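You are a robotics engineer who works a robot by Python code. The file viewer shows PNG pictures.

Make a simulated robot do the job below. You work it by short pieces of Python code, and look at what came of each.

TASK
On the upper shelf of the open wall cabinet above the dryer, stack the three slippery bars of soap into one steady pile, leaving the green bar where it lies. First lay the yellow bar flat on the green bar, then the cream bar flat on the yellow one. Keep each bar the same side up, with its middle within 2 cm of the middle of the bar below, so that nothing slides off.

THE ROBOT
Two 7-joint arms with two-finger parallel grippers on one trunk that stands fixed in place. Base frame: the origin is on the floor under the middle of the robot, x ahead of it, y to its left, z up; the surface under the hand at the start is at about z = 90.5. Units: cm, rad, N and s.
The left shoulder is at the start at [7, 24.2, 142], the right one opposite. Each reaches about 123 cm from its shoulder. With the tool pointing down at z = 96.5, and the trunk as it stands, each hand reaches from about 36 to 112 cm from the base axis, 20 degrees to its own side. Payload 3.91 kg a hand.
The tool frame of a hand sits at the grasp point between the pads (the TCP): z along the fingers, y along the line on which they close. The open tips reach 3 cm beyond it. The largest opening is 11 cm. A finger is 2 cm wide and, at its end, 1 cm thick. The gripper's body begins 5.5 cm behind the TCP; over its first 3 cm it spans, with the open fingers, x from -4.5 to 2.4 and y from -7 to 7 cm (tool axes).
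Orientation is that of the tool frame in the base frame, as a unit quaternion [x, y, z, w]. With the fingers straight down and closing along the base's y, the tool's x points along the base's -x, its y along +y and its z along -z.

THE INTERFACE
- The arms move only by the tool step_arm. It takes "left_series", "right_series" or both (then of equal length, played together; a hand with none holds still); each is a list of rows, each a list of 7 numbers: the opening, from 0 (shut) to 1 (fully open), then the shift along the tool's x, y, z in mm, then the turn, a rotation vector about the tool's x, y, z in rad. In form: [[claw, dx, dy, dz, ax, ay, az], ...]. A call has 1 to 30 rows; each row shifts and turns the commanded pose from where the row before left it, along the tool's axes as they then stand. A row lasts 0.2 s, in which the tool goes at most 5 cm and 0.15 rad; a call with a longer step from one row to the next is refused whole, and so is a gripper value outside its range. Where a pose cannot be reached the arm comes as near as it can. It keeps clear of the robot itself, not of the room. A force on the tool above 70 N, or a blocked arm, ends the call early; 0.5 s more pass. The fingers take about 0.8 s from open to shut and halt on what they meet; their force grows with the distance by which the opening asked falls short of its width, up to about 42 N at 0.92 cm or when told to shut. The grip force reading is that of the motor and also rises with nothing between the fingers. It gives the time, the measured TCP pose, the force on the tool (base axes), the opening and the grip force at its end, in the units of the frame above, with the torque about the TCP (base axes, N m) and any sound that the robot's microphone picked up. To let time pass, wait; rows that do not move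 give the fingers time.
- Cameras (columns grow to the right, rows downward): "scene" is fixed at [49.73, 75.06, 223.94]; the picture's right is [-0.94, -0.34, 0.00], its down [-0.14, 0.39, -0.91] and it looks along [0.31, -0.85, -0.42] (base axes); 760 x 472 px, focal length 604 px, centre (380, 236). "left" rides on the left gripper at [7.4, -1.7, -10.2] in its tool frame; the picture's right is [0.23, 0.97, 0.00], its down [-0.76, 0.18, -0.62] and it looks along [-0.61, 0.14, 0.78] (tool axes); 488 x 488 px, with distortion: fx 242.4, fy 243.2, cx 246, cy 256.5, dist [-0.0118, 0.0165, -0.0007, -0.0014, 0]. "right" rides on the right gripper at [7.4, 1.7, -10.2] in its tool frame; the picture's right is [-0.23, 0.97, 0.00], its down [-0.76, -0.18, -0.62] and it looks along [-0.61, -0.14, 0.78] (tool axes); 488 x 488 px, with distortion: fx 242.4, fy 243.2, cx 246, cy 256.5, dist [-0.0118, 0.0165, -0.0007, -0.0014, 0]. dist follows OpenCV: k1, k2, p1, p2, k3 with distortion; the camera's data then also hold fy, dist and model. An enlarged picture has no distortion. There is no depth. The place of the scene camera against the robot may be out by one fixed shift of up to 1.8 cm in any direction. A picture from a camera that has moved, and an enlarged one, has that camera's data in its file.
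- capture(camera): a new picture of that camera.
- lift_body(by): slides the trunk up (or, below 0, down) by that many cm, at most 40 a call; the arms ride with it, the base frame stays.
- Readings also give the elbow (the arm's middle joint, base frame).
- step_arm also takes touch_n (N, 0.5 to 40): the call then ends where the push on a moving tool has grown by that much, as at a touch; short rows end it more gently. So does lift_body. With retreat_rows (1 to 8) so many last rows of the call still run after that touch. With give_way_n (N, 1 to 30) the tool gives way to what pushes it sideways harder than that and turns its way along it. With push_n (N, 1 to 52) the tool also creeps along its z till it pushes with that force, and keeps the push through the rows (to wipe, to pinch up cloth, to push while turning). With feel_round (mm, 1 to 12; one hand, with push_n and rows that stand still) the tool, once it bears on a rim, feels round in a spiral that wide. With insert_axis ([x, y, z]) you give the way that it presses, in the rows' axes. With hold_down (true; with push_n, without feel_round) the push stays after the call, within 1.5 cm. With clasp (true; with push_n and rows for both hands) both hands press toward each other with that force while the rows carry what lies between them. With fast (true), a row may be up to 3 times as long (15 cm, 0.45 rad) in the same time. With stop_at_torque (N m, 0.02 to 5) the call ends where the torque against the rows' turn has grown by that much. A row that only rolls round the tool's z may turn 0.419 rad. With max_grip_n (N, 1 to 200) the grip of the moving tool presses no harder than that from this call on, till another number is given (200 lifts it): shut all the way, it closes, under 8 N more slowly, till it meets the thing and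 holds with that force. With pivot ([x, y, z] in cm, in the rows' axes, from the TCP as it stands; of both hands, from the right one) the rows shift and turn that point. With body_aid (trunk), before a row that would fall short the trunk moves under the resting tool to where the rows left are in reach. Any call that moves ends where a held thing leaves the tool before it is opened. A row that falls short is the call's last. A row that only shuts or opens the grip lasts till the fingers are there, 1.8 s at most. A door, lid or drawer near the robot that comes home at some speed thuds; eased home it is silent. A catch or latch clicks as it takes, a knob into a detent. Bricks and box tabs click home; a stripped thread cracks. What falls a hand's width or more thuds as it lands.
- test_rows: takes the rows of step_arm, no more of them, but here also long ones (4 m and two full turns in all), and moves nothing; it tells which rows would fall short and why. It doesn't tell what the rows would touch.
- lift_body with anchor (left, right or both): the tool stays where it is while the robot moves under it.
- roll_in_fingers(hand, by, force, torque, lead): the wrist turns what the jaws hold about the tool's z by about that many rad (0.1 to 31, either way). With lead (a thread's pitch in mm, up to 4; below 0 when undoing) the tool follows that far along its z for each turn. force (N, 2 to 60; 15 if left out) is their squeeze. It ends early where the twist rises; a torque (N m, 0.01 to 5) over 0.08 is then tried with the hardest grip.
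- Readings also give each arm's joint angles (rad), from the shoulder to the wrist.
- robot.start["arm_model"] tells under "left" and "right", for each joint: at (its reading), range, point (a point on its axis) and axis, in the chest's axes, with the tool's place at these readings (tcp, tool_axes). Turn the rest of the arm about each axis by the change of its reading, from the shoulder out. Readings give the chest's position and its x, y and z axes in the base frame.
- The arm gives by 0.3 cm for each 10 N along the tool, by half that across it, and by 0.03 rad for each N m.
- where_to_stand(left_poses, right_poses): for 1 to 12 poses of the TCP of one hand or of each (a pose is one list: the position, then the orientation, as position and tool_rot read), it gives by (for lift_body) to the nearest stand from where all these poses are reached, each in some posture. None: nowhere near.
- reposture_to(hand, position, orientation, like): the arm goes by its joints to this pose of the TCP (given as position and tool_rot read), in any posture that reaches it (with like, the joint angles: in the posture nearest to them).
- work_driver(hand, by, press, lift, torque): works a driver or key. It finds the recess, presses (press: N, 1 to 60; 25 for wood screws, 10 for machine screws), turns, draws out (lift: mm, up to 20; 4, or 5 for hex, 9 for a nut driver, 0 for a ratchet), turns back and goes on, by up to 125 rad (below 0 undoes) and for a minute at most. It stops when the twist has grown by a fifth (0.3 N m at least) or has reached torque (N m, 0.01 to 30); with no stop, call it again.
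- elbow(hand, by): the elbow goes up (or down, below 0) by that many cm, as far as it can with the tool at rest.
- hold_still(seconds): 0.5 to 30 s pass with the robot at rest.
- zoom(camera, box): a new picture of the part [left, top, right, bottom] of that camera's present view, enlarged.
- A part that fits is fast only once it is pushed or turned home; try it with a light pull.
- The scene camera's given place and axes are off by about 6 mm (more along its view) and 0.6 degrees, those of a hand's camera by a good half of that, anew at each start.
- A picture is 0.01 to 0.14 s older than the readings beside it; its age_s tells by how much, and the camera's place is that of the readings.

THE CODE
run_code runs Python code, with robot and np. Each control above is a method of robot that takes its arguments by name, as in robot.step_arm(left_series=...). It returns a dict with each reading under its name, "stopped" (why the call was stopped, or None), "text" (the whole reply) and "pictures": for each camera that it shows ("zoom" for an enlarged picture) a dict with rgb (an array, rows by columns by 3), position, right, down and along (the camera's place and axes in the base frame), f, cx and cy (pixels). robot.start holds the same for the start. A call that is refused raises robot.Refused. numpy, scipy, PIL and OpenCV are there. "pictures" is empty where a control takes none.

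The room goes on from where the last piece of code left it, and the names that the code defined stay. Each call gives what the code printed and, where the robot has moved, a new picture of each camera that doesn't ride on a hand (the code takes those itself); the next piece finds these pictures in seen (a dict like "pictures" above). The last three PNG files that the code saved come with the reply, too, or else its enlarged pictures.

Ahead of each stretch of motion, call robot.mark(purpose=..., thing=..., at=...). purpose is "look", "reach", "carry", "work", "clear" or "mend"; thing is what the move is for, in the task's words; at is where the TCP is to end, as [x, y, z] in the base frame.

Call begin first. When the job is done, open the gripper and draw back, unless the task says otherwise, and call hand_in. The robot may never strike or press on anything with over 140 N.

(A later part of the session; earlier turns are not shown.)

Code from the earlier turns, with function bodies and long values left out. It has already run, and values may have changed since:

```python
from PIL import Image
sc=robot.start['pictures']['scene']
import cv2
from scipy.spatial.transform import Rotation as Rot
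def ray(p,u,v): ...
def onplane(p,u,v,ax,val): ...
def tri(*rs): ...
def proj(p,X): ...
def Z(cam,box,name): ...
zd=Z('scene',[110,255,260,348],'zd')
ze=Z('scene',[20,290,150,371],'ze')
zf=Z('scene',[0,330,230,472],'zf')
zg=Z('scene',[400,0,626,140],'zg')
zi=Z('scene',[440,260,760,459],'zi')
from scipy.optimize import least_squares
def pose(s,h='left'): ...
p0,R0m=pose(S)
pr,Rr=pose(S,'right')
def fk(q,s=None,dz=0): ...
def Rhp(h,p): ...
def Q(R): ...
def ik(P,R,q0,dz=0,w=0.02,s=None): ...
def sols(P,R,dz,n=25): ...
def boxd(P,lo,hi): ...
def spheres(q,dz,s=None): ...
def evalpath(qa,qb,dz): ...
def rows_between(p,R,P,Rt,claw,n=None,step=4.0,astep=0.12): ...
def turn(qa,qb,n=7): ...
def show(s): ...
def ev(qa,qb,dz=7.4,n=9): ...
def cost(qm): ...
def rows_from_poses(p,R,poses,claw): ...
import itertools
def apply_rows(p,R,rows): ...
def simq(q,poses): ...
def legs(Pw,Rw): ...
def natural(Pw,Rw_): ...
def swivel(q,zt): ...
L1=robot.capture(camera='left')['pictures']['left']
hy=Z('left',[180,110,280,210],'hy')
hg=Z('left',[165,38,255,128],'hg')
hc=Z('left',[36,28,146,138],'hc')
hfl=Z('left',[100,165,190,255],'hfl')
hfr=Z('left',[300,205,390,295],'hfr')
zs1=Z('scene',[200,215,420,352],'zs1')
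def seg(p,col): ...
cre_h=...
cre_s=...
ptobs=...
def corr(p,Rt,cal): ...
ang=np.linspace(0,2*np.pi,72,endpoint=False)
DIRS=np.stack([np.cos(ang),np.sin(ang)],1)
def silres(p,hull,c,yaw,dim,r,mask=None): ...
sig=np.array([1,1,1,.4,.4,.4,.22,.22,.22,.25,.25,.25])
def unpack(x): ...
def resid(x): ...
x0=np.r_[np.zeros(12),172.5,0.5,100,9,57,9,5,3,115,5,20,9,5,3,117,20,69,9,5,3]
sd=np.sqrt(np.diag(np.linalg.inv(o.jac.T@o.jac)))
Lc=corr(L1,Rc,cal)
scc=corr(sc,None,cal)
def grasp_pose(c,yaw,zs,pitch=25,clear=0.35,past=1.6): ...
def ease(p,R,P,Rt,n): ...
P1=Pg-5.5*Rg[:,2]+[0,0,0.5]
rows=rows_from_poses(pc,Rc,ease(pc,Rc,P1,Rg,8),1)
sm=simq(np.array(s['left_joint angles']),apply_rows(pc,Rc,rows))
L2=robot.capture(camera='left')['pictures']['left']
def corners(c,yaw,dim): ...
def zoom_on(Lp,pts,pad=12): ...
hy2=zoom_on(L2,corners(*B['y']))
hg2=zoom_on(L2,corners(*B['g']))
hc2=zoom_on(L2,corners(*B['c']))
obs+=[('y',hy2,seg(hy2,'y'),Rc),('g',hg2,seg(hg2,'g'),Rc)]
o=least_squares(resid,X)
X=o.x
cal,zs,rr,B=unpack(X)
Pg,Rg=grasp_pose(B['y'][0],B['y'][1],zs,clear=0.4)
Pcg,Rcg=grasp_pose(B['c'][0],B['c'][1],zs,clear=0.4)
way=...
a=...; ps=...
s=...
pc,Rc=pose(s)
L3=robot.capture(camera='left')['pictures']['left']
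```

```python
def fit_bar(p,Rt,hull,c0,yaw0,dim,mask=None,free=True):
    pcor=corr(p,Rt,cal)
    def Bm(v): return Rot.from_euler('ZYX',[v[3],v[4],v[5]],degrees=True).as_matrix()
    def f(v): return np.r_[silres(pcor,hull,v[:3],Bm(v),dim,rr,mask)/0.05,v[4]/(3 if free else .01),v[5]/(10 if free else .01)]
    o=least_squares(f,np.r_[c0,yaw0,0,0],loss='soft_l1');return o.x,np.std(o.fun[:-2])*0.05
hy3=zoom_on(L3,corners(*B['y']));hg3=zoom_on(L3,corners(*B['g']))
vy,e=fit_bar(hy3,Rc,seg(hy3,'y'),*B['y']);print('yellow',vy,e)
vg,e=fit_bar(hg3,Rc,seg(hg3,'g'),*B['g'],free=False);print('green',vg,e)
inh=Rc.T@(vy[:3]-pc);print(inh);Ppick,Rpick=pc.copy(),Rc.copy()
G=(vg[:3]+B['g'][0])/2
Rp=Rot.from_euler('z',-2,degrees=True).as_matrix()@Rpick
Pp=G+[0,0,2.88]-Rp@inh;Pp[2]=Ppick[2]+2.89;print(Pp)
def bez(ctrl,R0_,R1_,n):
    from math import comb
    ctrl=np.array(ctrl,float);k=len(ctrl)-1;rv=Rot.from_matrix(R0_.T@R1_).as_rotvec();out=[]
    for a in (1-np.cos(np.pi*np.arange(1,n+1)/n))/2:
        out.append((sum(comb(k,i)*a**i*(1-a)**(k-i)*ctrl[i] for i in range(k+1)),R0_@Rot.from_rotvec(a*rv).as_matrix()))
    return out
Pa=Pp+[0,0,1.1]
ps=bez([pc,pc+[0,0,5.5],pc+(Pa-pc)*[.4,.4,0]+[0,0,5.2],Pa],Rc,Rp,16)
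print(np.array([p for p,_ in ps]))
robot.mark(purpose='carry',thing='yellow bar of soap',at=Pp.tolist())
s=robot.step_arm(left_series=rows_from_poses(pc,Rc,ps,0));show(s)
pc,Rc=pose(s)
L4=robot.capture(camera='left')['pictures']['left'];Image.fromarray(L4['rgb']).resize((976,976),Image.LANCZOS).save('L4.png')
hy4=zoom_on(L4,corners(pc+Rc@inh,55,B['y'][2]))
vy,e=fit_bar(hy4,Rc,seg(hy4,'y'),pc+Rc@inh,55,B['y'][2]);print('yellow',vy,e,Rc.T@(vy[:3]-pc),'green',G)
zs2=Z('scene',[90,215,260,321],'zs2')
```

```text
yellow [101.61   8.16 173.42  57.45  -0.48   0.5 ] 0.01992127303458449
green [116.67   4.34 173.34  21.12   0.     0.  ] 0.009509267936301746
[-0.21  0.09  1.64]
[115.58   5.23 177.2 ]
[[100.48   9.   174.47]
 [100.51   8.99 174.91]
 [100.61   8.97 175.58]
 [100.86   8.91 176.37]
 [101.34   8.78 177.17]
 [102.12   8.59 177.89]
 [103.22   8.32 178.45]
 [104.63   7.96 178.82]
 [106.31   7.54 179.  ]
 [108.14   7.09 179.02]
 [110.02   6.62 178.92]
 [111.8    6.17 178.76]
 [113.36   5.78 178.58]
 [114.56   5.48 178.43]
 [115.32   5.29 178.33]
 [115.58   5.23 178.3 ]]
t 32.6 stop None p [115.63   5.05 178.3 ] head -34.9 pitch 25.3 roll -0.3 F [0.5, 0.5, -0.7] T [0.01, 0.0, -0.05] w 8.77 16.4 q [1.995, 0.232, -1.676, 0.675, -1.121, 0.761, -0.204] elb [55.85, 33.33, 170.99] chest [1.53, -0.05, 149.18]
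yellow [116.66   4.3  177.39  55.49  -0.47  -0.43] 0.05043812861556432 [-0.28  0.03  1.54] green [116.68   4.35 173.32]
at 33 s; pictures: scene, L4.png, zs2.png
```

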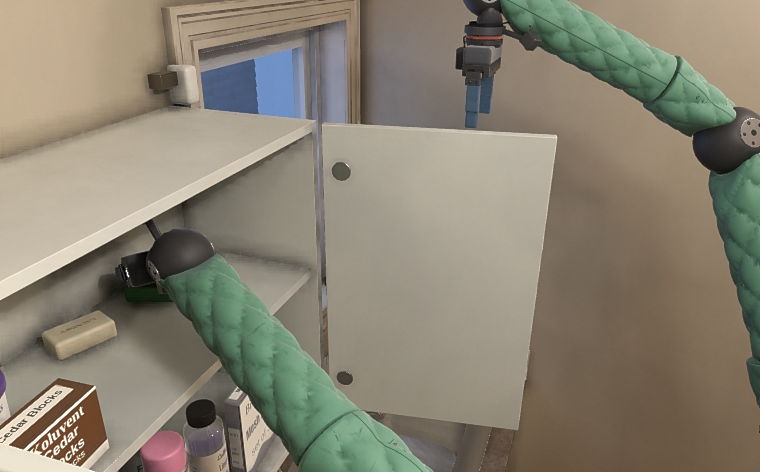

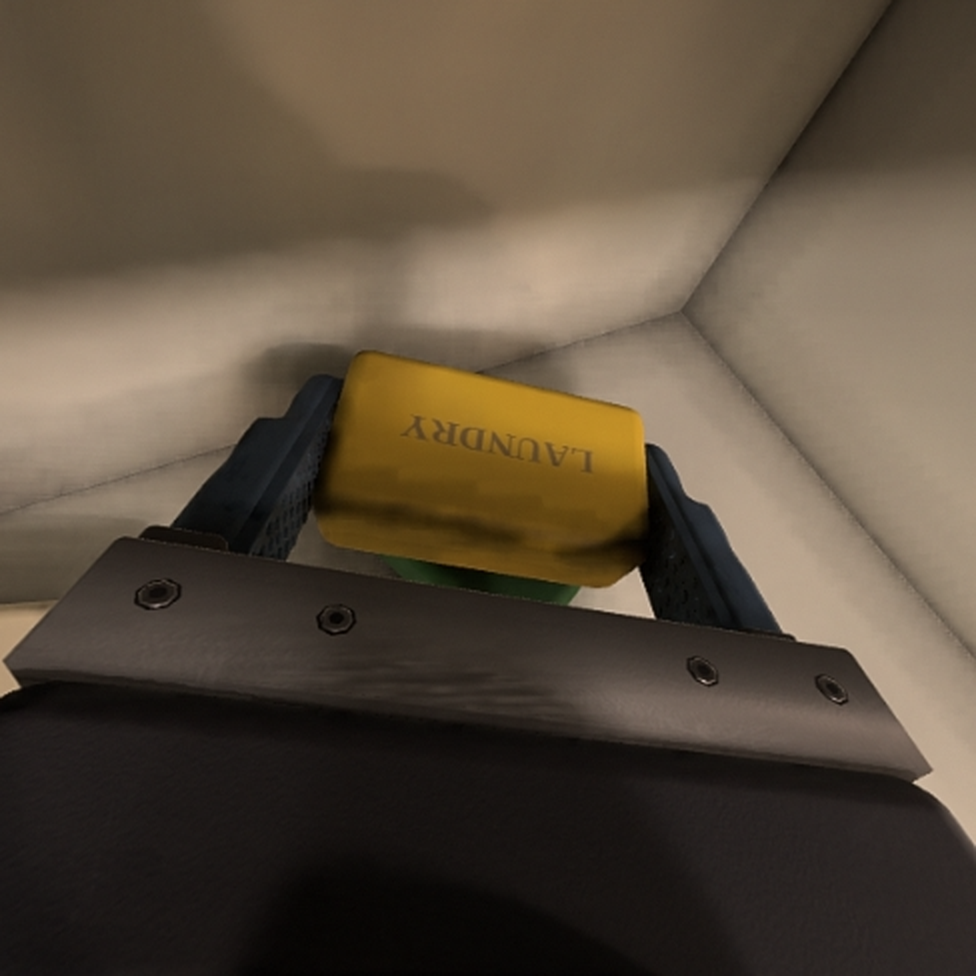

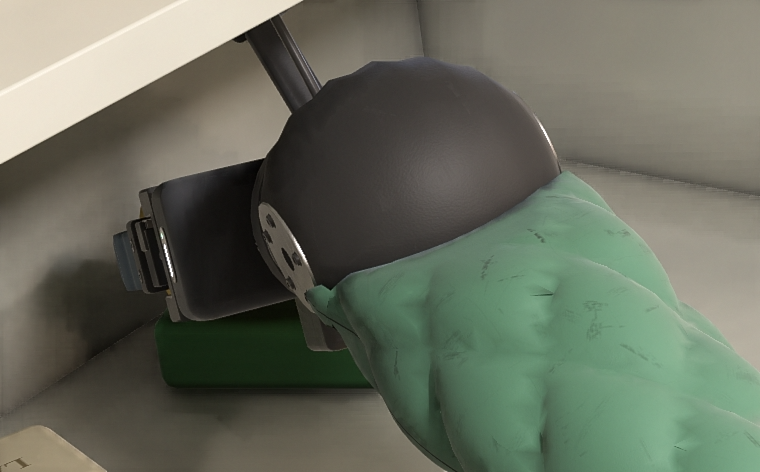

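```python
tgt=Pp+[0,0,-0.2]
rows=rows_between(pc,Rc,tgt+[0,0,0.5],Rp,0,n=3)+rows_between(tgt+[0,0,0.5],Rp,tgt,Rp,0,n=5)+[[0]*7]*2
s=robot.step_arm(left_series=rows,touch_n=2.5);show(s)
pc,Rc=pose(s);print(pc+Rc@inh)
print(s['text'])
L5=robot.capture(camera='left')['pictures']['left'];Image.fromarray(L5['rgb']).resize((976,976),Image.LANCZOS).save('L5.png')
```

```text
t 34.7 stop stopped in row 8 (left hand): the force on the tool changed by as much as was asked; the commanded pose now lies on the row's line, as far along as the tool got p [115.43   5.34 177.3 ] head -35.1 pitch 25.1 roll -0.1 F [-0.8, -0.2, 0.9] T [0.07, -0.05, -0.01] w 8.77 17.0 q [1.99, 0.253, -1.682, 0.717, -1.129, 0.738, -0.185] elb [55.97, 34.16, 170.51] chest [1.5, -0.04, 149.18]
[116.52   4.46 176.41]
time_s: 34.7
left_position: [115.43, 5.34, 177.3]
left_tool_rot: [0.804, -0.255, 0.512, 0.161]
left_wrist_force: [-0.8, -0.2, 0.9]
left_torque: [0.07, -0.05, -0.01]
left_width: 8.77
left_finger_force: 17.0
left_joint angles: [1.99, 0.253, -1.682, 0.717, -1.129, 0.738, -0.185]
left_elbow: [55.97, 34.16, 170.51]
right_position: [71.32, -33.13, 200.9]
right_tool_rot: [-0.001, 1.0, 0.001, -0.001]
right_wrist_force: [0.2, 0.1, 0.0]
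right_torque: [0.01, 0.01, 0.0]
right_width: 10.99
right_finger_force: 0.0
right_joint angles: [2.808, 0.389, -2.519, 0.991, 2.574, -2.009, 0.272]
right_elbow: [26.56, -42.84, 196.45]
left joints allow a turn about the tool's z of: [2.793, -3.316]
trunk travel left (down, up): [-93.8, 0.2]
chest position: [1.5, -0.04, 149.18]
chest axes: [[0.9999, 0.0, -0.0103], [0.0, 1.0, 0.0011], [0.0103, -0.0011, 0.9999]]
stopped in row 8 (left hand): the force on the tool changed by as much as was asked; the commanded pose now lies on the row's line, as far along as the tool got
at 35 s; pictures: scene, L5.png
```

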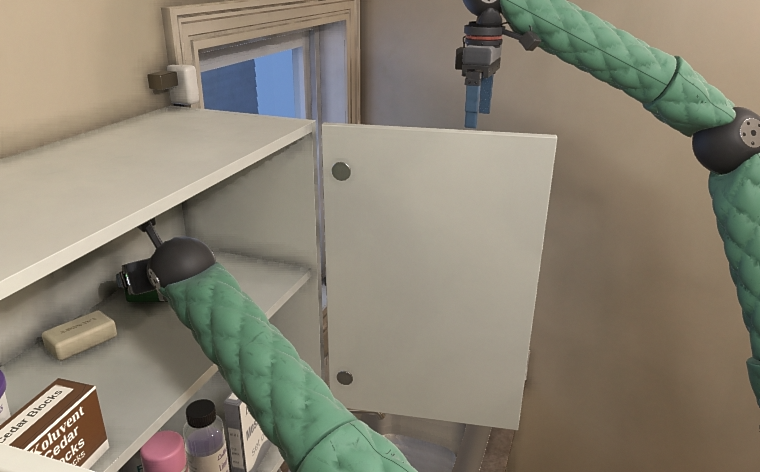

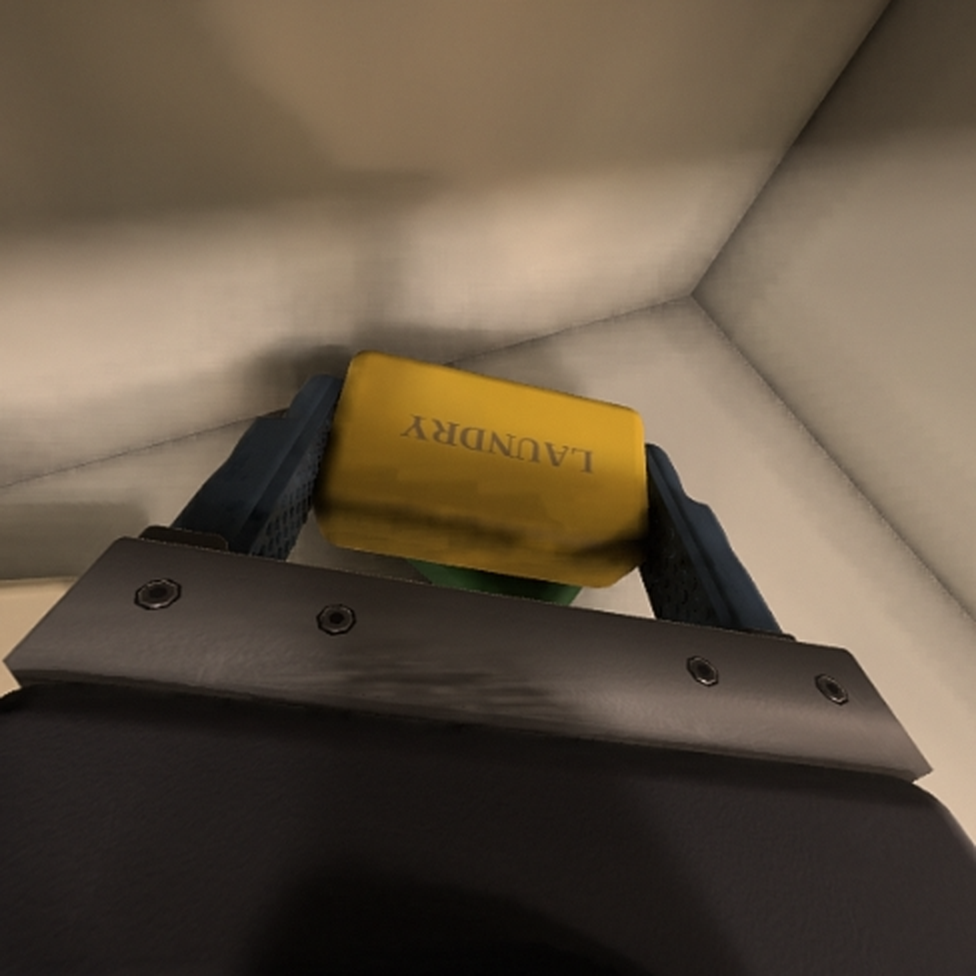

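```python
zfc=corr(zf,None,cal);cb=onplane(zfc,360,392,2,zs);ct=onplane(zfc,317,188,0,cb[0]);print('cedar',cb,ct,onplane(zfc,192,162,2,ct[2]),'tub',onplane(zfc,35,290,2,zs),onplane(zfc,20,170,2,zs+10))
Pb=pc-7*Rc[:,2]
robot.mark(purpose='clear',thing='yellow bar of soap',at=Pb.tolist())
s=robot.step_arm(left_series=[[0.85,0,0,0,0,0,0],[1,0,0,0,0,0,0]]);show(s)
if s['left_width']>10.7:
    s=robot.step_arm(left_series=rows_from_poses(pc,Rc,ease(pc,Rc,Pb,Rc,6),1));show(s)
pc,Rc=pose(s)
L6=robot.capture(camera='left')['pictures']['left'];Image.fromarray(L6['rgb']).resize((976,976),Image.LANCZOS).save('L6.png')
hy6=zoom_on(L6,np.r_[corners(G+[0,0,2.88],55,B['y'][2]),corners(*B['g'])]);Image.fromarray(hy6['rgb']).save('a.png')
vy,e=fit_bar(hy6,Rc,seg(hy6,'y'),G+[0,0,2.88],55,B['y'][2]);print('yellow',vy,e,'green',G)
```

```text
cedar [ 98.79  35.3  171.86] [ 98.79  35.11 180.72] [103.81  35.53 180.72] tub [114.04  35.43 171.86] [107.4   38.9  181.86]
t 36.5 stop None p [115.48   5.54 177.41] head -34.3 pitch 25.1 roll -0.3 F [1.2, 0.1, 0.3] T [0.01, -0.01, 0.01] w 11.0 0.1 q [1.991, 0.253, -1.686, 0.717, -1.133, 0.74, -0.175] elb [56.09, 34.55, 170.59] chest [1.52, -0.05, 149.18]
t 38.5 stop None p [110.31   9.18 180.24] head -34.2 pitch 25.1 roll -0.2 F [1.0, -0.1, -0.3] T [0.01, 0.01, -0.04] w 11.0 0.0 q [2.066, 0.389, -1.721, 0.937, -1.178, 0.733, -0.056] elb [52.43, 41.3, 173.28] chest [1.39, -0.22, 149.31]
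yellow [116.62   4.45 176.3   55.09   0.03  -0.29] 0.010668929864237543 green [116.68   4.35 173.32]
at 39 s; pictures: scene, L6.png, a.png
```

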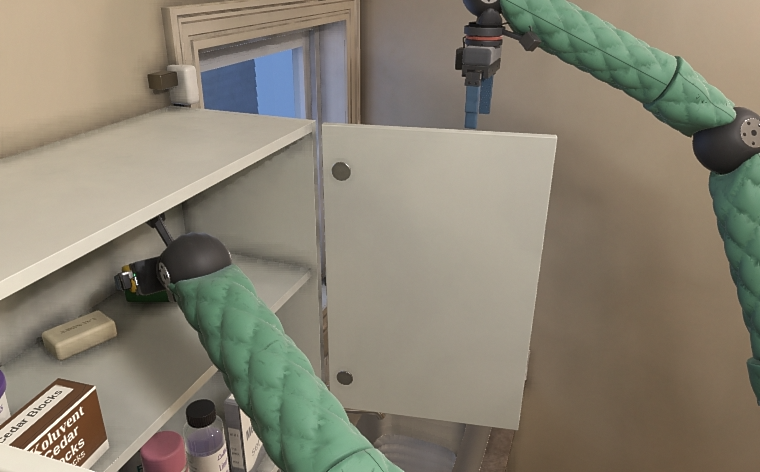

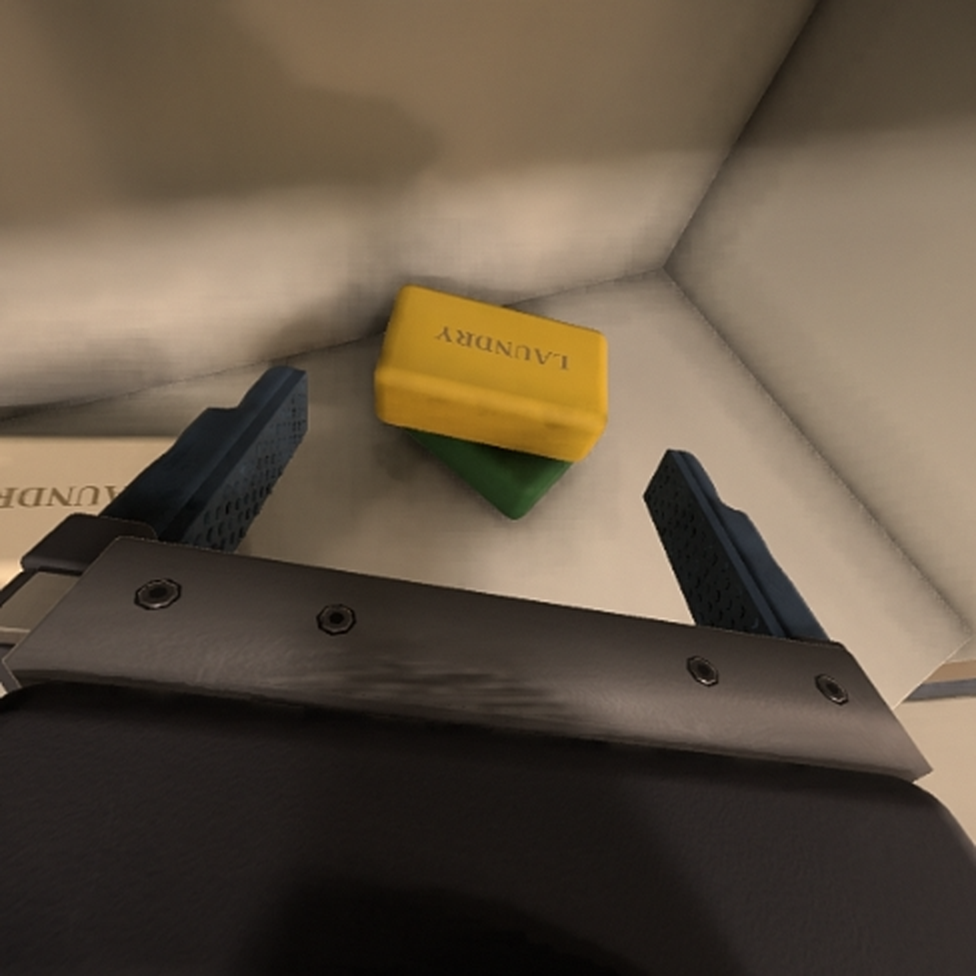

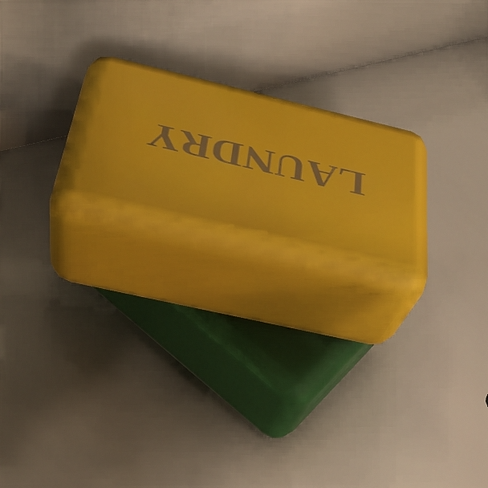

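```python
Y=vy[:3].copy()
P1=Pcg-5.8*Rcg[:,2]+[0,0,0.6]
ps=bez([pc,[110.3,17,179.6],P1],Rc,Rcg,10)
sm=simq(np.array(s['left_joint angles']),ps);print(sm[-1],min(x[2] for x in sm))
robot.mark(purpose='reach',thing='cream bar of soap',at=Pcg.tolist())
s=robot.step_arm(left_series=rows_from_poses(pc,Rc,ps,1));show(s)
pc,Rc=pose(s)
L7=robot.capture(camera='left')['pictures']['left'];Image.fromarray(L7['rgb']).resize((976,976),Image.LANCZOS).save('L7.png')
hc7=zoom_on(L7,corners(*B['c']))
sph=np.random.RandomState(1).randn(400,3);sph/=np.linalg.norm(sph,axis=1)[:,None]
def outline(p,Rt,c,yaw,dim):
    pts=(corners(c,yaw,np.array(dim)-2*rr)[:,None]+rr*sph[None]).reshape(-1,3)
    return cv2.convexHull(proj(corr(p,Rt,cal),pts).astype(np.float32))[:,0]
def overlay(p,Rt,bars):
    im=p['rgb'].copy()
    for b_ in bars: cv2.polylines(im,[np.round(outline(p,Rt,*b_)).astype(np.int32)],True,(255,0,0),1)
    return im
Image.fromarray(np.hstack([hc7['rgb'],overlay(hc7,Rc,[B['c']])])).save('a.png')
```

```text
(array([ 2.09,  0.5 , -1.86,  0.97, -1.31,  0.67,  0.14]), array([ 50.93,  46.55, 172.84]), np.float64(3.7231016254155076)) 3.7231016254155076
t 41.5 stop None p [111.9   22.07 177.49] head -21.8 pitch 25.0 roll 0.5 F [-0.1, 0.9, -0.6] T [-0.01, -0.01, 0.03] w 11.0 0.1 q [2.108, 0.504, -1.866, 0.998, -1.3, 0.668, 0.15] elb [49.68, 47.46, 173.36] chest [1.36, -0.06, 149.26]
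at 42 s; pictures: scene, L7.png, a.png
```

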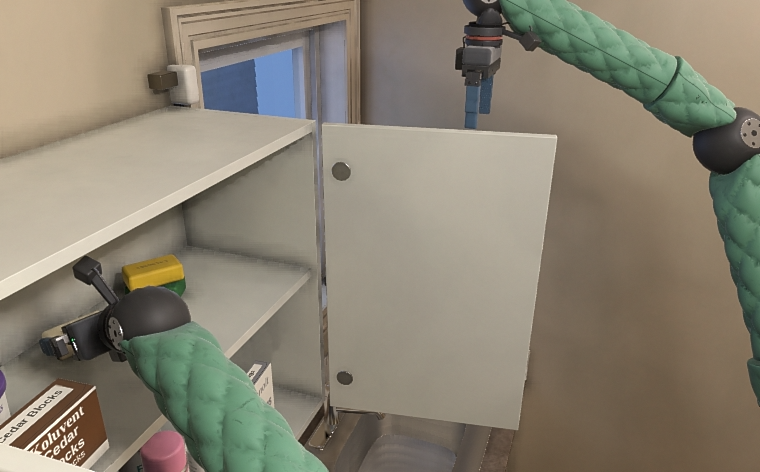

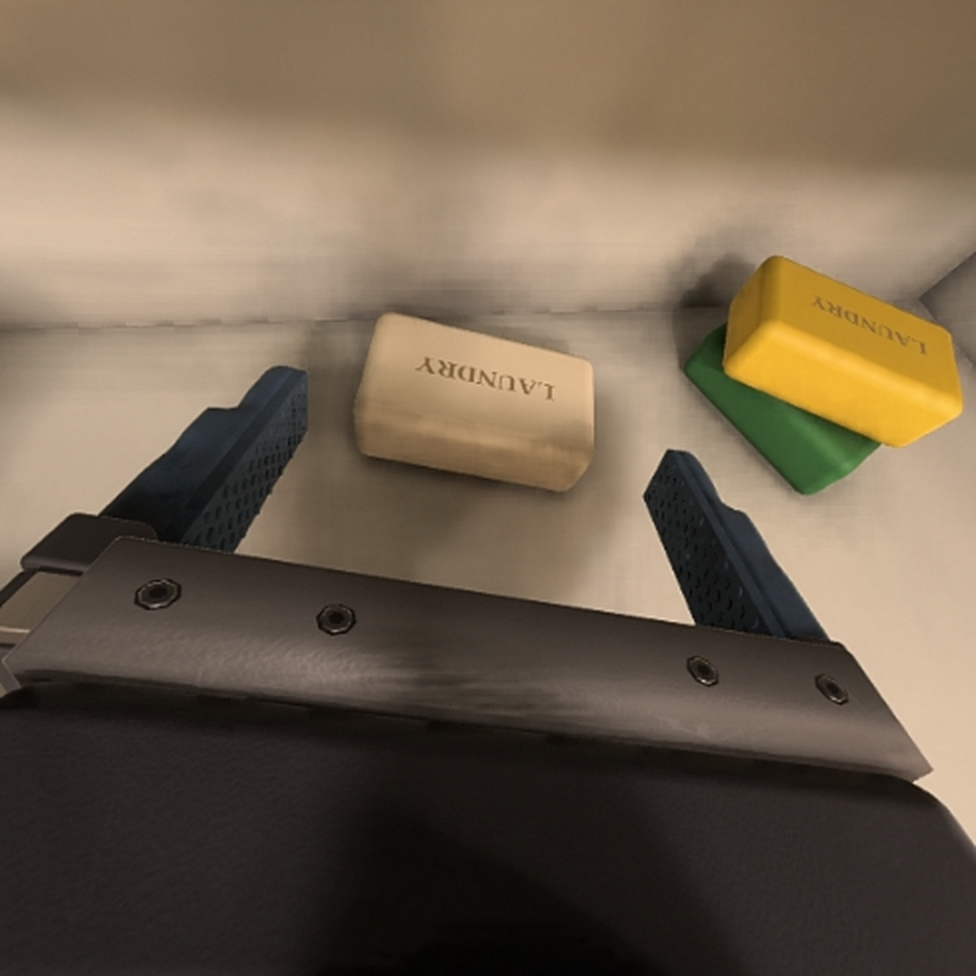

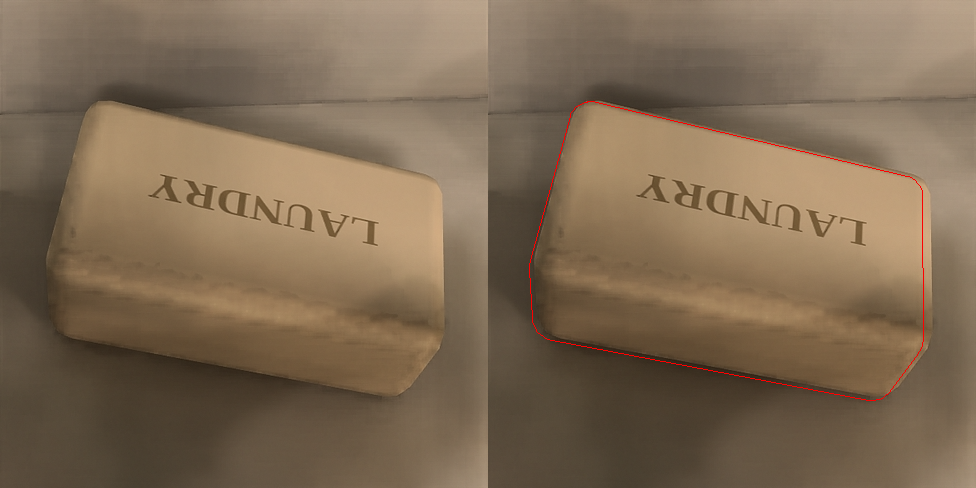

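```python
h7=np.array([(86,110),(93,102),(105,100),(425,173),(438,181),(443,193),(445,335),(441,350),(405,392),(395,397),(385,396),(72,338),(58,331),(50,315),(47,265),(49,252)],float)
vc,e=fit_bar(hc7,Rc,h7,B['c'][0],69,B['y'][2],free=False);print(vc,e)
Pcg,Rcg=grasp_pose(vc[:3],vc[3],zs,clear=0.42);print(Pcg)
robot.mark(purpose='reach',thing='cream bar of soap',at=Pcg.tolist())
s=robot.step_arm(left_series=rows_from_poses(pc,Rc,ease(pc,Rc,Pcg,Rcg,6),1),touch_n=4);show(s)
pc,Rc=pose(s)
if s['stopped'] is None and np.linalg.norm(pc-Pcg)<0.45:
    s=robot.step_arm(left_series=[[0,0,0,0,0,0,0]],max_grip_n=18);show(s)
pc,Rc=pose(s)
L8=robot.capture(camera='left')['pictures']['left'];Image.fromarray(L8['rgb']).resize((976,976),Image.LANCZOS).save('L8.png')
hc8=zoom_on(L8,corners(vc[:3],vc[3],B['y'][2]))
Image.fromarray(np.hstack([hc8['rgb'],overlay(hc8,Rc,[(vc[:3],vc[3],B['y'][2])])])).save('a.png')
print(Rc.T@(vc[:3]-pc))
```

```text
[117.78  19.65 173.59  69.15  -0.    -0.  ] 0.01655473939734421
[116.59  20.1  174.45]
t 44.5 stop None p [116.72  20.05 174.45] head -20.8 pitch 25.1 roll -0.2 F [0.5, 0.0, 0.0] T [-0.04, -0.01, -0.02] w 11.0 0.1 q [2.035, 0.414, -1.841, 0.846, -1.286, 0.653, 0.084] elb [53.1, 42.72, 171.25] chest [1.53, -0.06, 149.18]
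t 46.9 stop None p [116.75  20.1  174.43] head -20.8 pitch 25.2 roll -0.1 F [-0.9, -0.1, 0.2] T [-0.03, 0.07, 0.0] w 8.76 16.1 q [2.033, 0.412, -1.841, 0.845, -1.288, 0.656, 0.082] elb [53.12, 42.16, 170.93] chest [1.5, -0.06, 149.18]
[-0.29  0.06  1.37]
at 47 s; pictures: scene, L8.png, a.png
```

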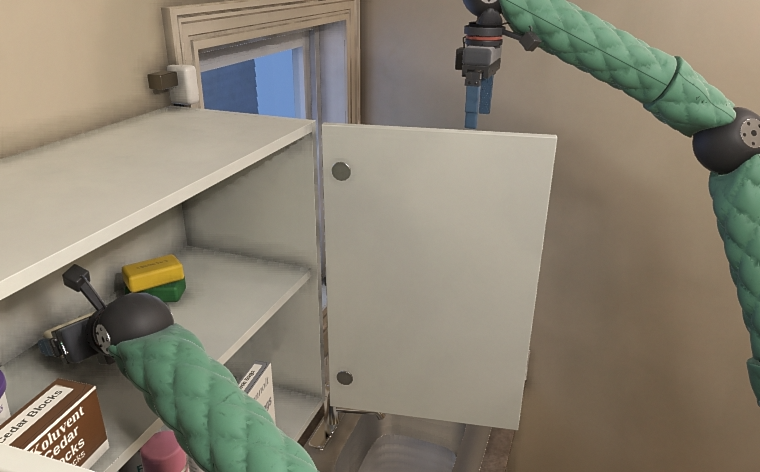

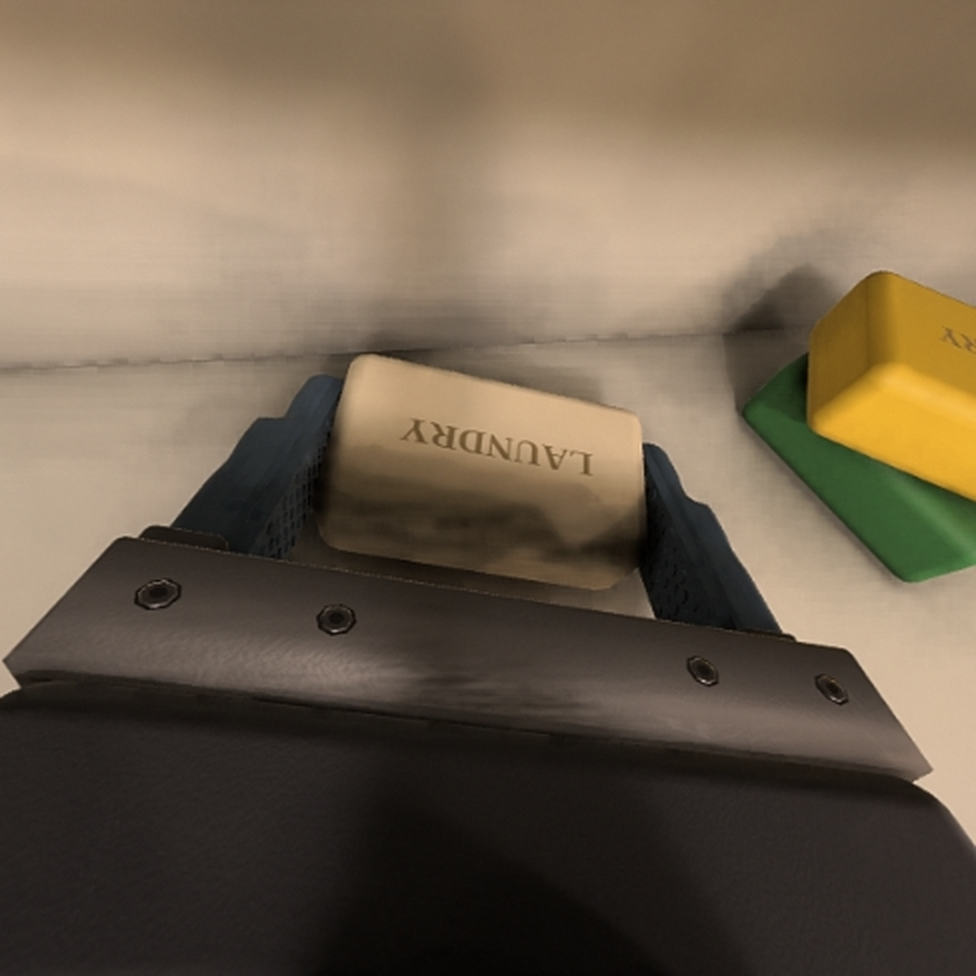

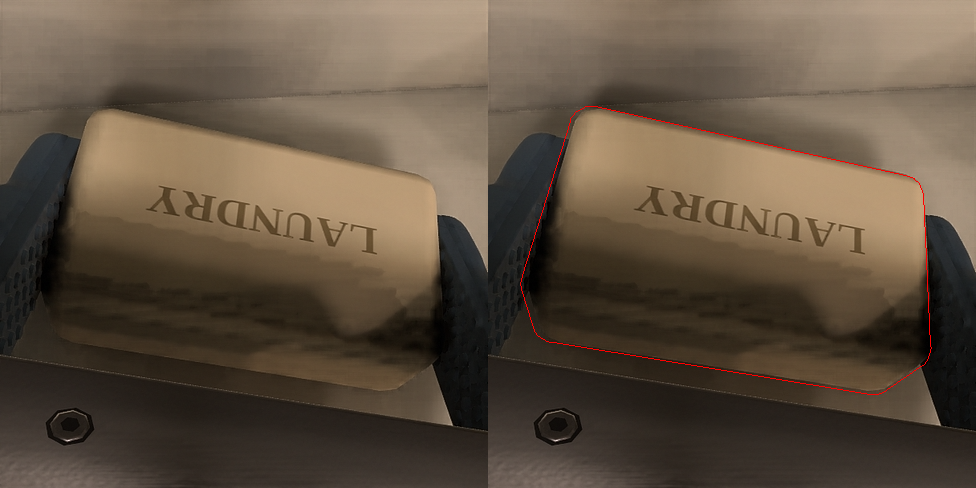

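```python
inh=np.array([-0.33,0.09,1.55]);Ppick,Rpick=pc.copy(),Rc.copy()
Rp=Rot.from_euler('z',-14,degrees=True).as_matrix()@Rpick
Pp=(Y+G)/2-Rp@inh;Pp[2]=Ppick[2]+5.8;Pa=Pp+[0,0,1.2];print(Pp)
ps=bez([pc,pc+[-0.3,0,7],pc+[-1.2,0,9],pc+[-1.4,-6,7.8],Pa],Rc,Rp,20)
print(np.array([p for p,_ in ps]))
rows=rows_from_poses(pc,Rc,ps,0)
tx=robot.test_rows(left_series=rows)['text'];print(tx)
sm=simq(np.array(s['left_joint angles']),ps);print(min(x[0][3] for x in sm),min(x[2] for x in sm))
assert all(p[2]>Pp[2]+0.9 for p,_ in ps if p[1]<pc[1]-3.0)
if tx.startswith('every'):
    robot.mark(purpose='carry',thing='cream bar of soap',at=Pp.tolist())
    s=robot.step_arm(left_series=rows);show(s)
    pc,Rc=pose(s);print(pc+Rc@inh)
    L9=robot.capture(camera='left')['pictures']['left'];Image.fromarray(overlay(L9,Rc,[(Y,55.1,B['y'][2]),(G,21.1,B['g'][2])])).resize((976,976),Image.LANCZOS).save('L9.png')
    zs2=Z('scene',[90,205,260,311],'zs2')
```

```text
[115.66   5.19 180.23]
[[116.74  20.1  174.6 ]
 [116.72  20.1  175.1 ]
 [116.67  20.1  175.87]
 [116.61  20.08 176.84]
 [116.51  20.03 177.91]
 [116.39  19.91 178.99]
 [116.25  19.66 179.99]
 [116.1   19.24 180.85]
 [115.95  18.59 181.5 ]
 [115.81  17.67 181.94]
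 [115.69  16.48 182.18]
 [115.61  15.04 182.25]
 [115.56  13.42 182.2 ]
 [115.54  11.7  182.07]
 [115.55  10.   181.91]
 [115.57   8.43 181.75]
 [115.6    7.08 181.61]
 [115.63   6.05 181.51]
 [115.66   5.41 181.45]
 [115.66   5.19 181.43]]
every row is in reach
0.5065137520254233 7.713606742320174
t 52.1 stop None p [115.65   5.11 181.36] head -34.8 pitch 25.1 roll -0.3 F [-0.1, 0.3, -0.8] T [0.0, 0.03, 0.04] w 8.76 17.2 q [2.005, 0.195, -1.625, 0.597, -1.129, 0.815, -0.237] elb [55.56, 31.08, 171.7] chest [1.68, -0.17, 149.28]
[116.64   4.32 180.4 ]
at 52 s; pictures: scene, L9.png, zs2.png
```

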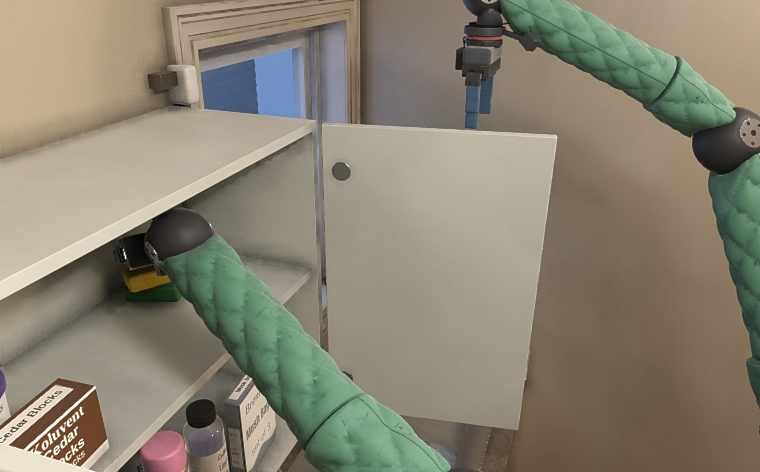

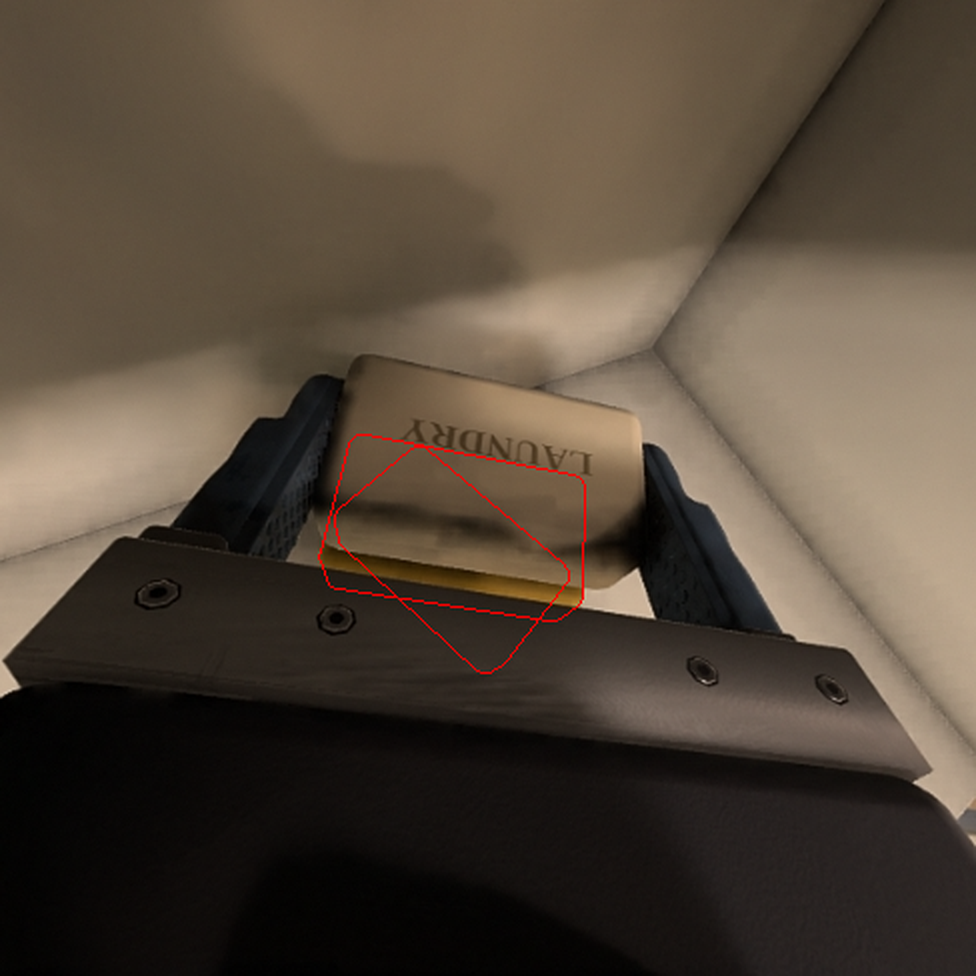

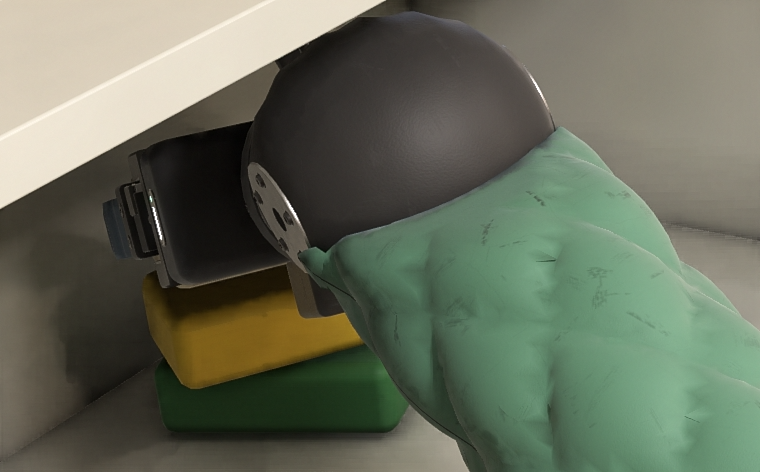

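```python
tgt=np.r_[pc[:2],Pp[2]-0.25]
rows=rows_between(pc,Rc,tgt+[0,0,0.6],Rp,0,n=3)+rows_between(tgt+[0,0,0.6],Rp,tgt,Rp,0,n=6)+[[0]*7]*2
s=robot.step_arm(left_series=rows,touch_n=2.5);show(s)
pc,Rc=pose(s);print(pc+Rc@inh)
L10=robot.capture(camera='left')['pictures']['left'];Image.fromarray(overlay(L10,Rc,[(Y,55.1,B['y'][2])])).resize((976,976),Image.LANCZOS).save('L10.png')
```

```text
t 54.1 stop stopped in row 7 (left hand): the force on the tool changed by as much as was asked; the commanded pose now lies on the row's line, as far along as the tool got p [115.55   5.22 180.36] head -34.9 pitch 25.1 roll -0.2 F [-0.6, 1.2, 0.9] T [0.0, 0.01, 0.03] w 8.76 17.1 q [2.0, 0.211, -1.63, 0.628, -1.136, 0.801, -0.222] elb [56.14, 31.91, 171.37] chest [1.66, -0.14, 149.28]
[116.53   4.42 179.4 ]
at 54 s; pictures: scene, L10.png
```

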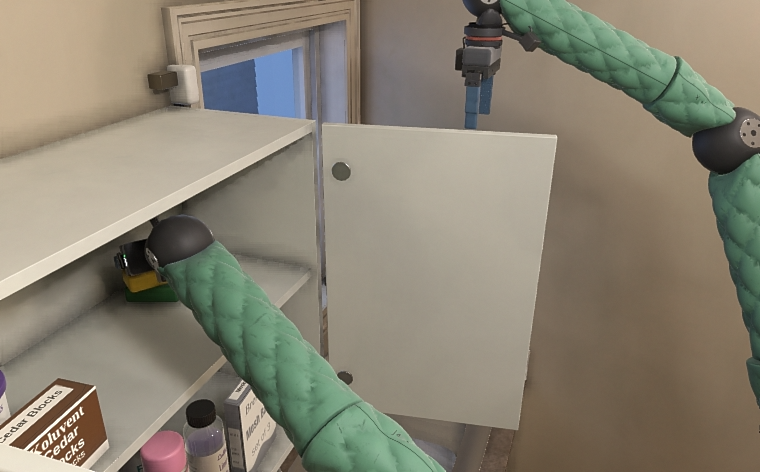

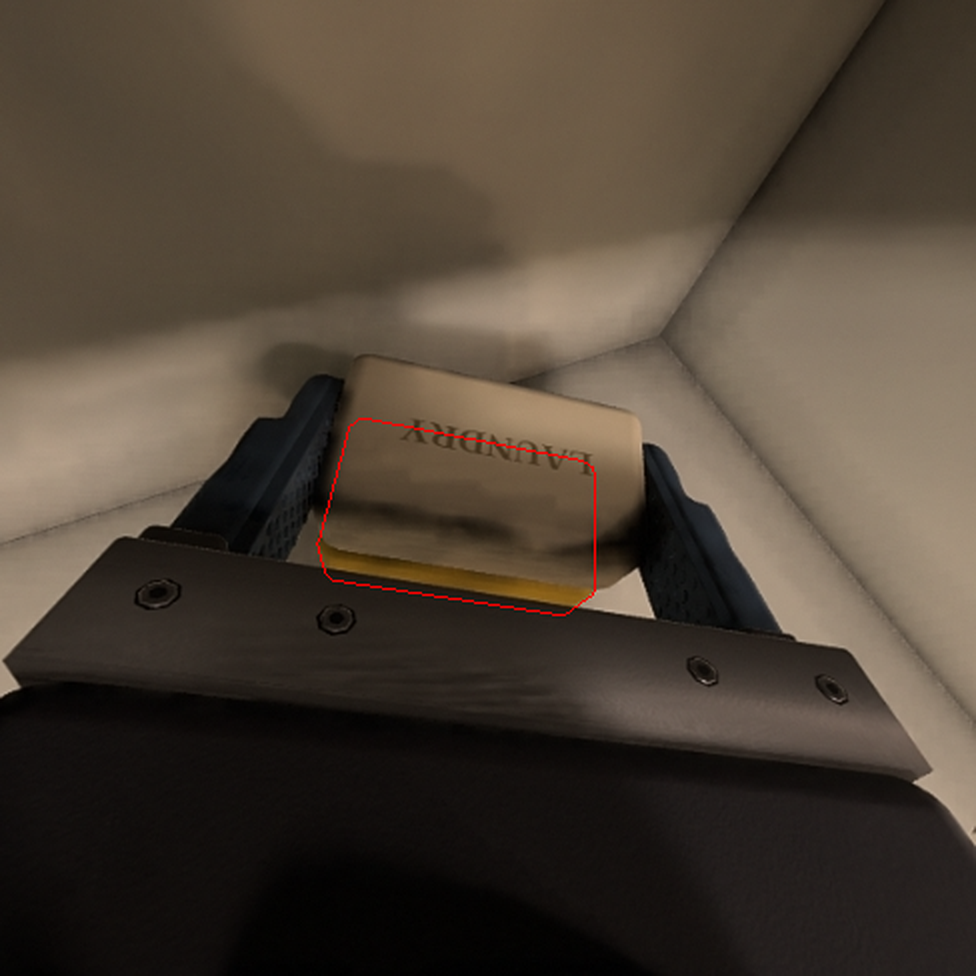

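```python
hd=Rc[:,2]*[1,1,0];hd/=np.linalg.norm(hd)
Pe=np.array([90,12,181.8])
ps=bez([pc,pc-9*hd+[0,0,1.4],pc-14*hd+[0,0,1.4],Pe],Rc,Rc,16)
sm=simq(np.array(s['left_joint angles']),ps)
for (P,_),(q,e,c) in zip(ps,sm): print(P,Rc.T@(P-pc),e,round(c,1))
assert min(x[2] for x in sm)>2.5
robot.mark(purpose='clear',thing='cream bar of soap',at=Pe.tolist())
s=robot.step_arm(left_series=[[0.85,0,0,0,0,0,0],[1,0,0,0,0,0,0]]);show(s)
if s['left_width']>10.7:
    s=robot.step_arm(left_series=rows_from_poses(pc,Rc,ps,1));show(s)
pc,Rc=pose(s)
L11=robot.capture(camera='left')['pictures']['left']
bars=[(G,21.1,B['g'][2]),(Y,55.1,B['y'][2]),(Y+[0,0,2.9],55.1,B['y'][2])]
hp=zoom_on(L11,np.concatenate([corners(*b_) for b_ in bars]))
Image.fromarray(np.hstack([hp['rgb'],overlay(hp,Rc,bars)])).save('a.png')
zp=Z('scene',[80,220,235,316],'zp');Image.fromarray(overlay(zp,None,bars)).save('b.png')
```

```text
[115.34   5.37 180.4 ] [-0.07  0.   -0.25] [ 57.21  31.   170.68] 18.0
[114.72   5.8  180.51] [-0.29  0.   -0.98] [ 56.89  32.37 170.93] 16.6
[113.75   6.47 180.68] [-0.64  0.01 -2.13] [ 56.35  34.34 171.3 ] 14.7
[112.48   7.33 180.89] [-1.1   0.03 -3.6 ] [ 55.6   36.62 171.75] 12.4
[110.97   8.3  181.1 ] [-1.67  0.11 -5.31] [ 54.66  39.03 172.24] 10.0
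[109.27   9.28 181.3 ] [-2.33  0.28 -7.17] [ 53.57  41.44 172.75] 7.8
[107.37  10.21 181.46] [-3.06  0.6  -9.13] [ 52.34  43.8  173.25] 5.7
[105.29  11.01 181.59] [ -3.87   1.15 -11.14] [ 50.98  46.05 173.77] 4.1
[103.01  11.62 181.68] [ -4.73   1.95 -13.18] [ 49.51  48.18 174.3 ] 3.2
[100.57  12.03 181.73] [ -5.62   3.02 -15.23] [ 47.98  50.14 174.84] 2.9
[ 98.05  12.24 181.76] [ -6.52   4.29 -17.22] [ 46.44  51.88 175.37] 3.4
[ 95.58  12.29 181.78] [ -7.37   5.67 -19.08] [ 44.97  53.37 175.87] 3.7
[ 93.35  12.23 181.79] [ -8.12   7.   -20.71] [ 43.69  54.56 176.29] 4.0
[ 91.56  12.12 181.8 ] [ -8.71   8.11 -21.99] [ 42.68  55.42 176.62] 4.4
[ 90.4   12.03 181.8 ] [ -9.08   8.85 -22.81] [ 42.04  55.94 176.82] 4.8
[ 90.   12.  181.8] [ -9.21   9.11 -23.09] [ 41.82  56.12 176.89] 5.0
t 55.0 stop None p [115.46   5.02 180.45] head -34.7 pitch 25.4 roll -0.0 F [-0.4, 1.1, -0.7] T [0.04, 0.01, 0.02] w 11.0 0.1 q [2.002, 0.209, -1.635, 0.627, -1.14, 0.803, -0.211] elb [55.7, 31.89, 171.57] chest [1.67, -0.15, 149.28]
t 59.4 stop None p [ 89.89  11.65 181.78] head -34.6 pitch 25.3 roll -0.1 F [-0.3, 0.5, 0.3] T [-0.02, 0.03, 0.02] w 11.0 0.1 q [2.286, 0.695, -1.812, 1.569, -1.405, 0.716, 0.4] elb [40.65, 56.0, 177.43] chest [1.3, 0.13, 149.17]
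at 59 s; pictures: scene, a.png, zp.png, b.png
```

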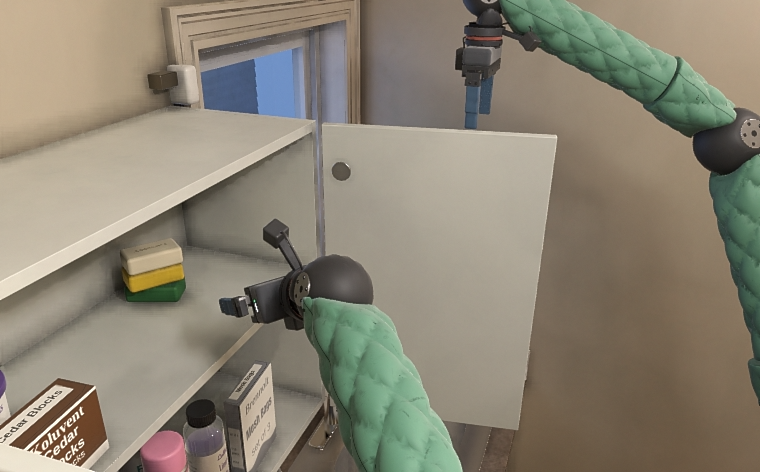

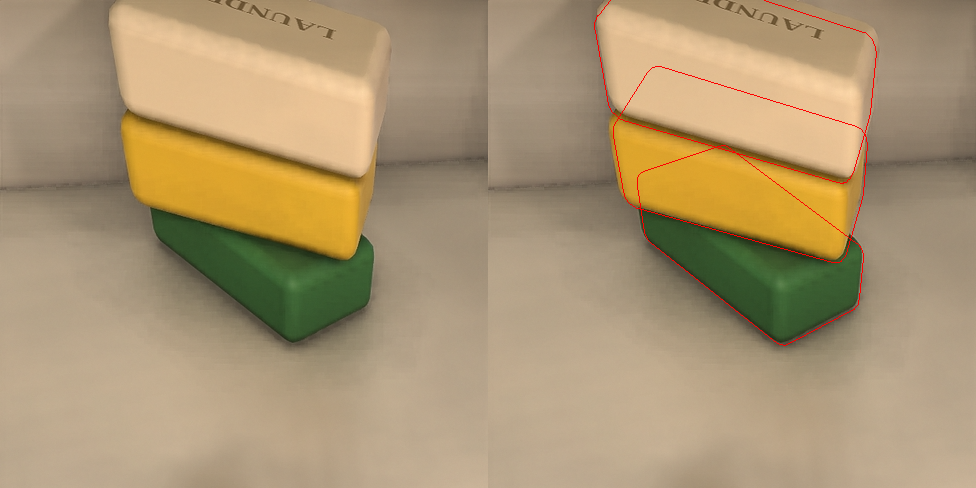

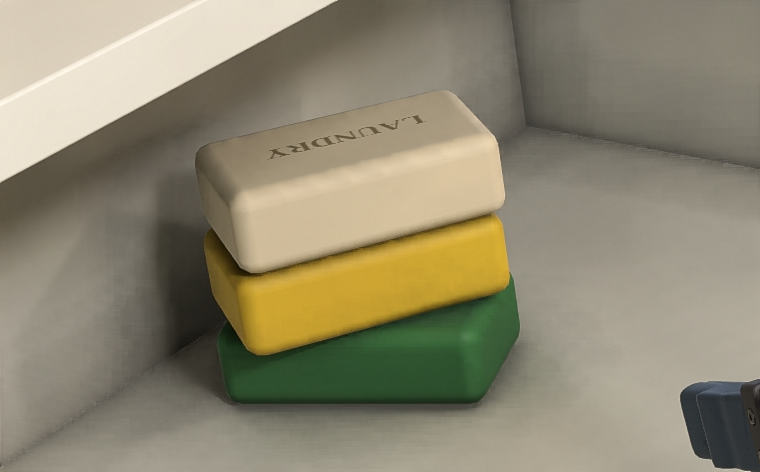

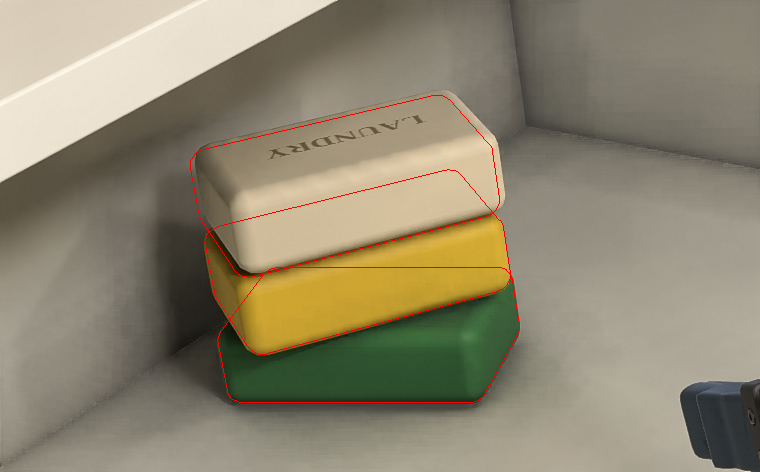

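```python
s=robot.hold_still(seconds=2);show(s)
zp2=Z('scene',[80,220,235,316],'zp2')
g=lambda p:cv2.cvtColor(p['rgb'],cv2.COLOR_RGB2GRAY).astype(np.float32)
print('pile shift px',cv2.phaseCorrelate(g(zp)[80:360,180:530],g(zp2)[80:360,180:530]))
now=robot.capture(camera='scene')['pictures']['scene']
Image.fromarray(((now['rgb'].astype(int)+sc['rgb'])//2).astype(np.uint8)).save('blend.png')
```

```text
t 61.4 stop None p [ 89.9   11.65 181.78] head -34.6 pitch 25.3 roll -0.1 F [-0.6, 0.3, -0.7] T [-0.02, 0.0, 0.02] w 11.0 0.1 q [2.286, 0.695, -1.812, 1.569, -1.405, 0.716, 0.4] elb [40.65, 56.0, 177.43] chest [1.32, 0.13, 149.17]
pile shift px ((0.0039028984536457756, -0.011167838691250154), 0.9955648914531425)
at 61 s; pictures: scene, zp2.png, blend.png
```

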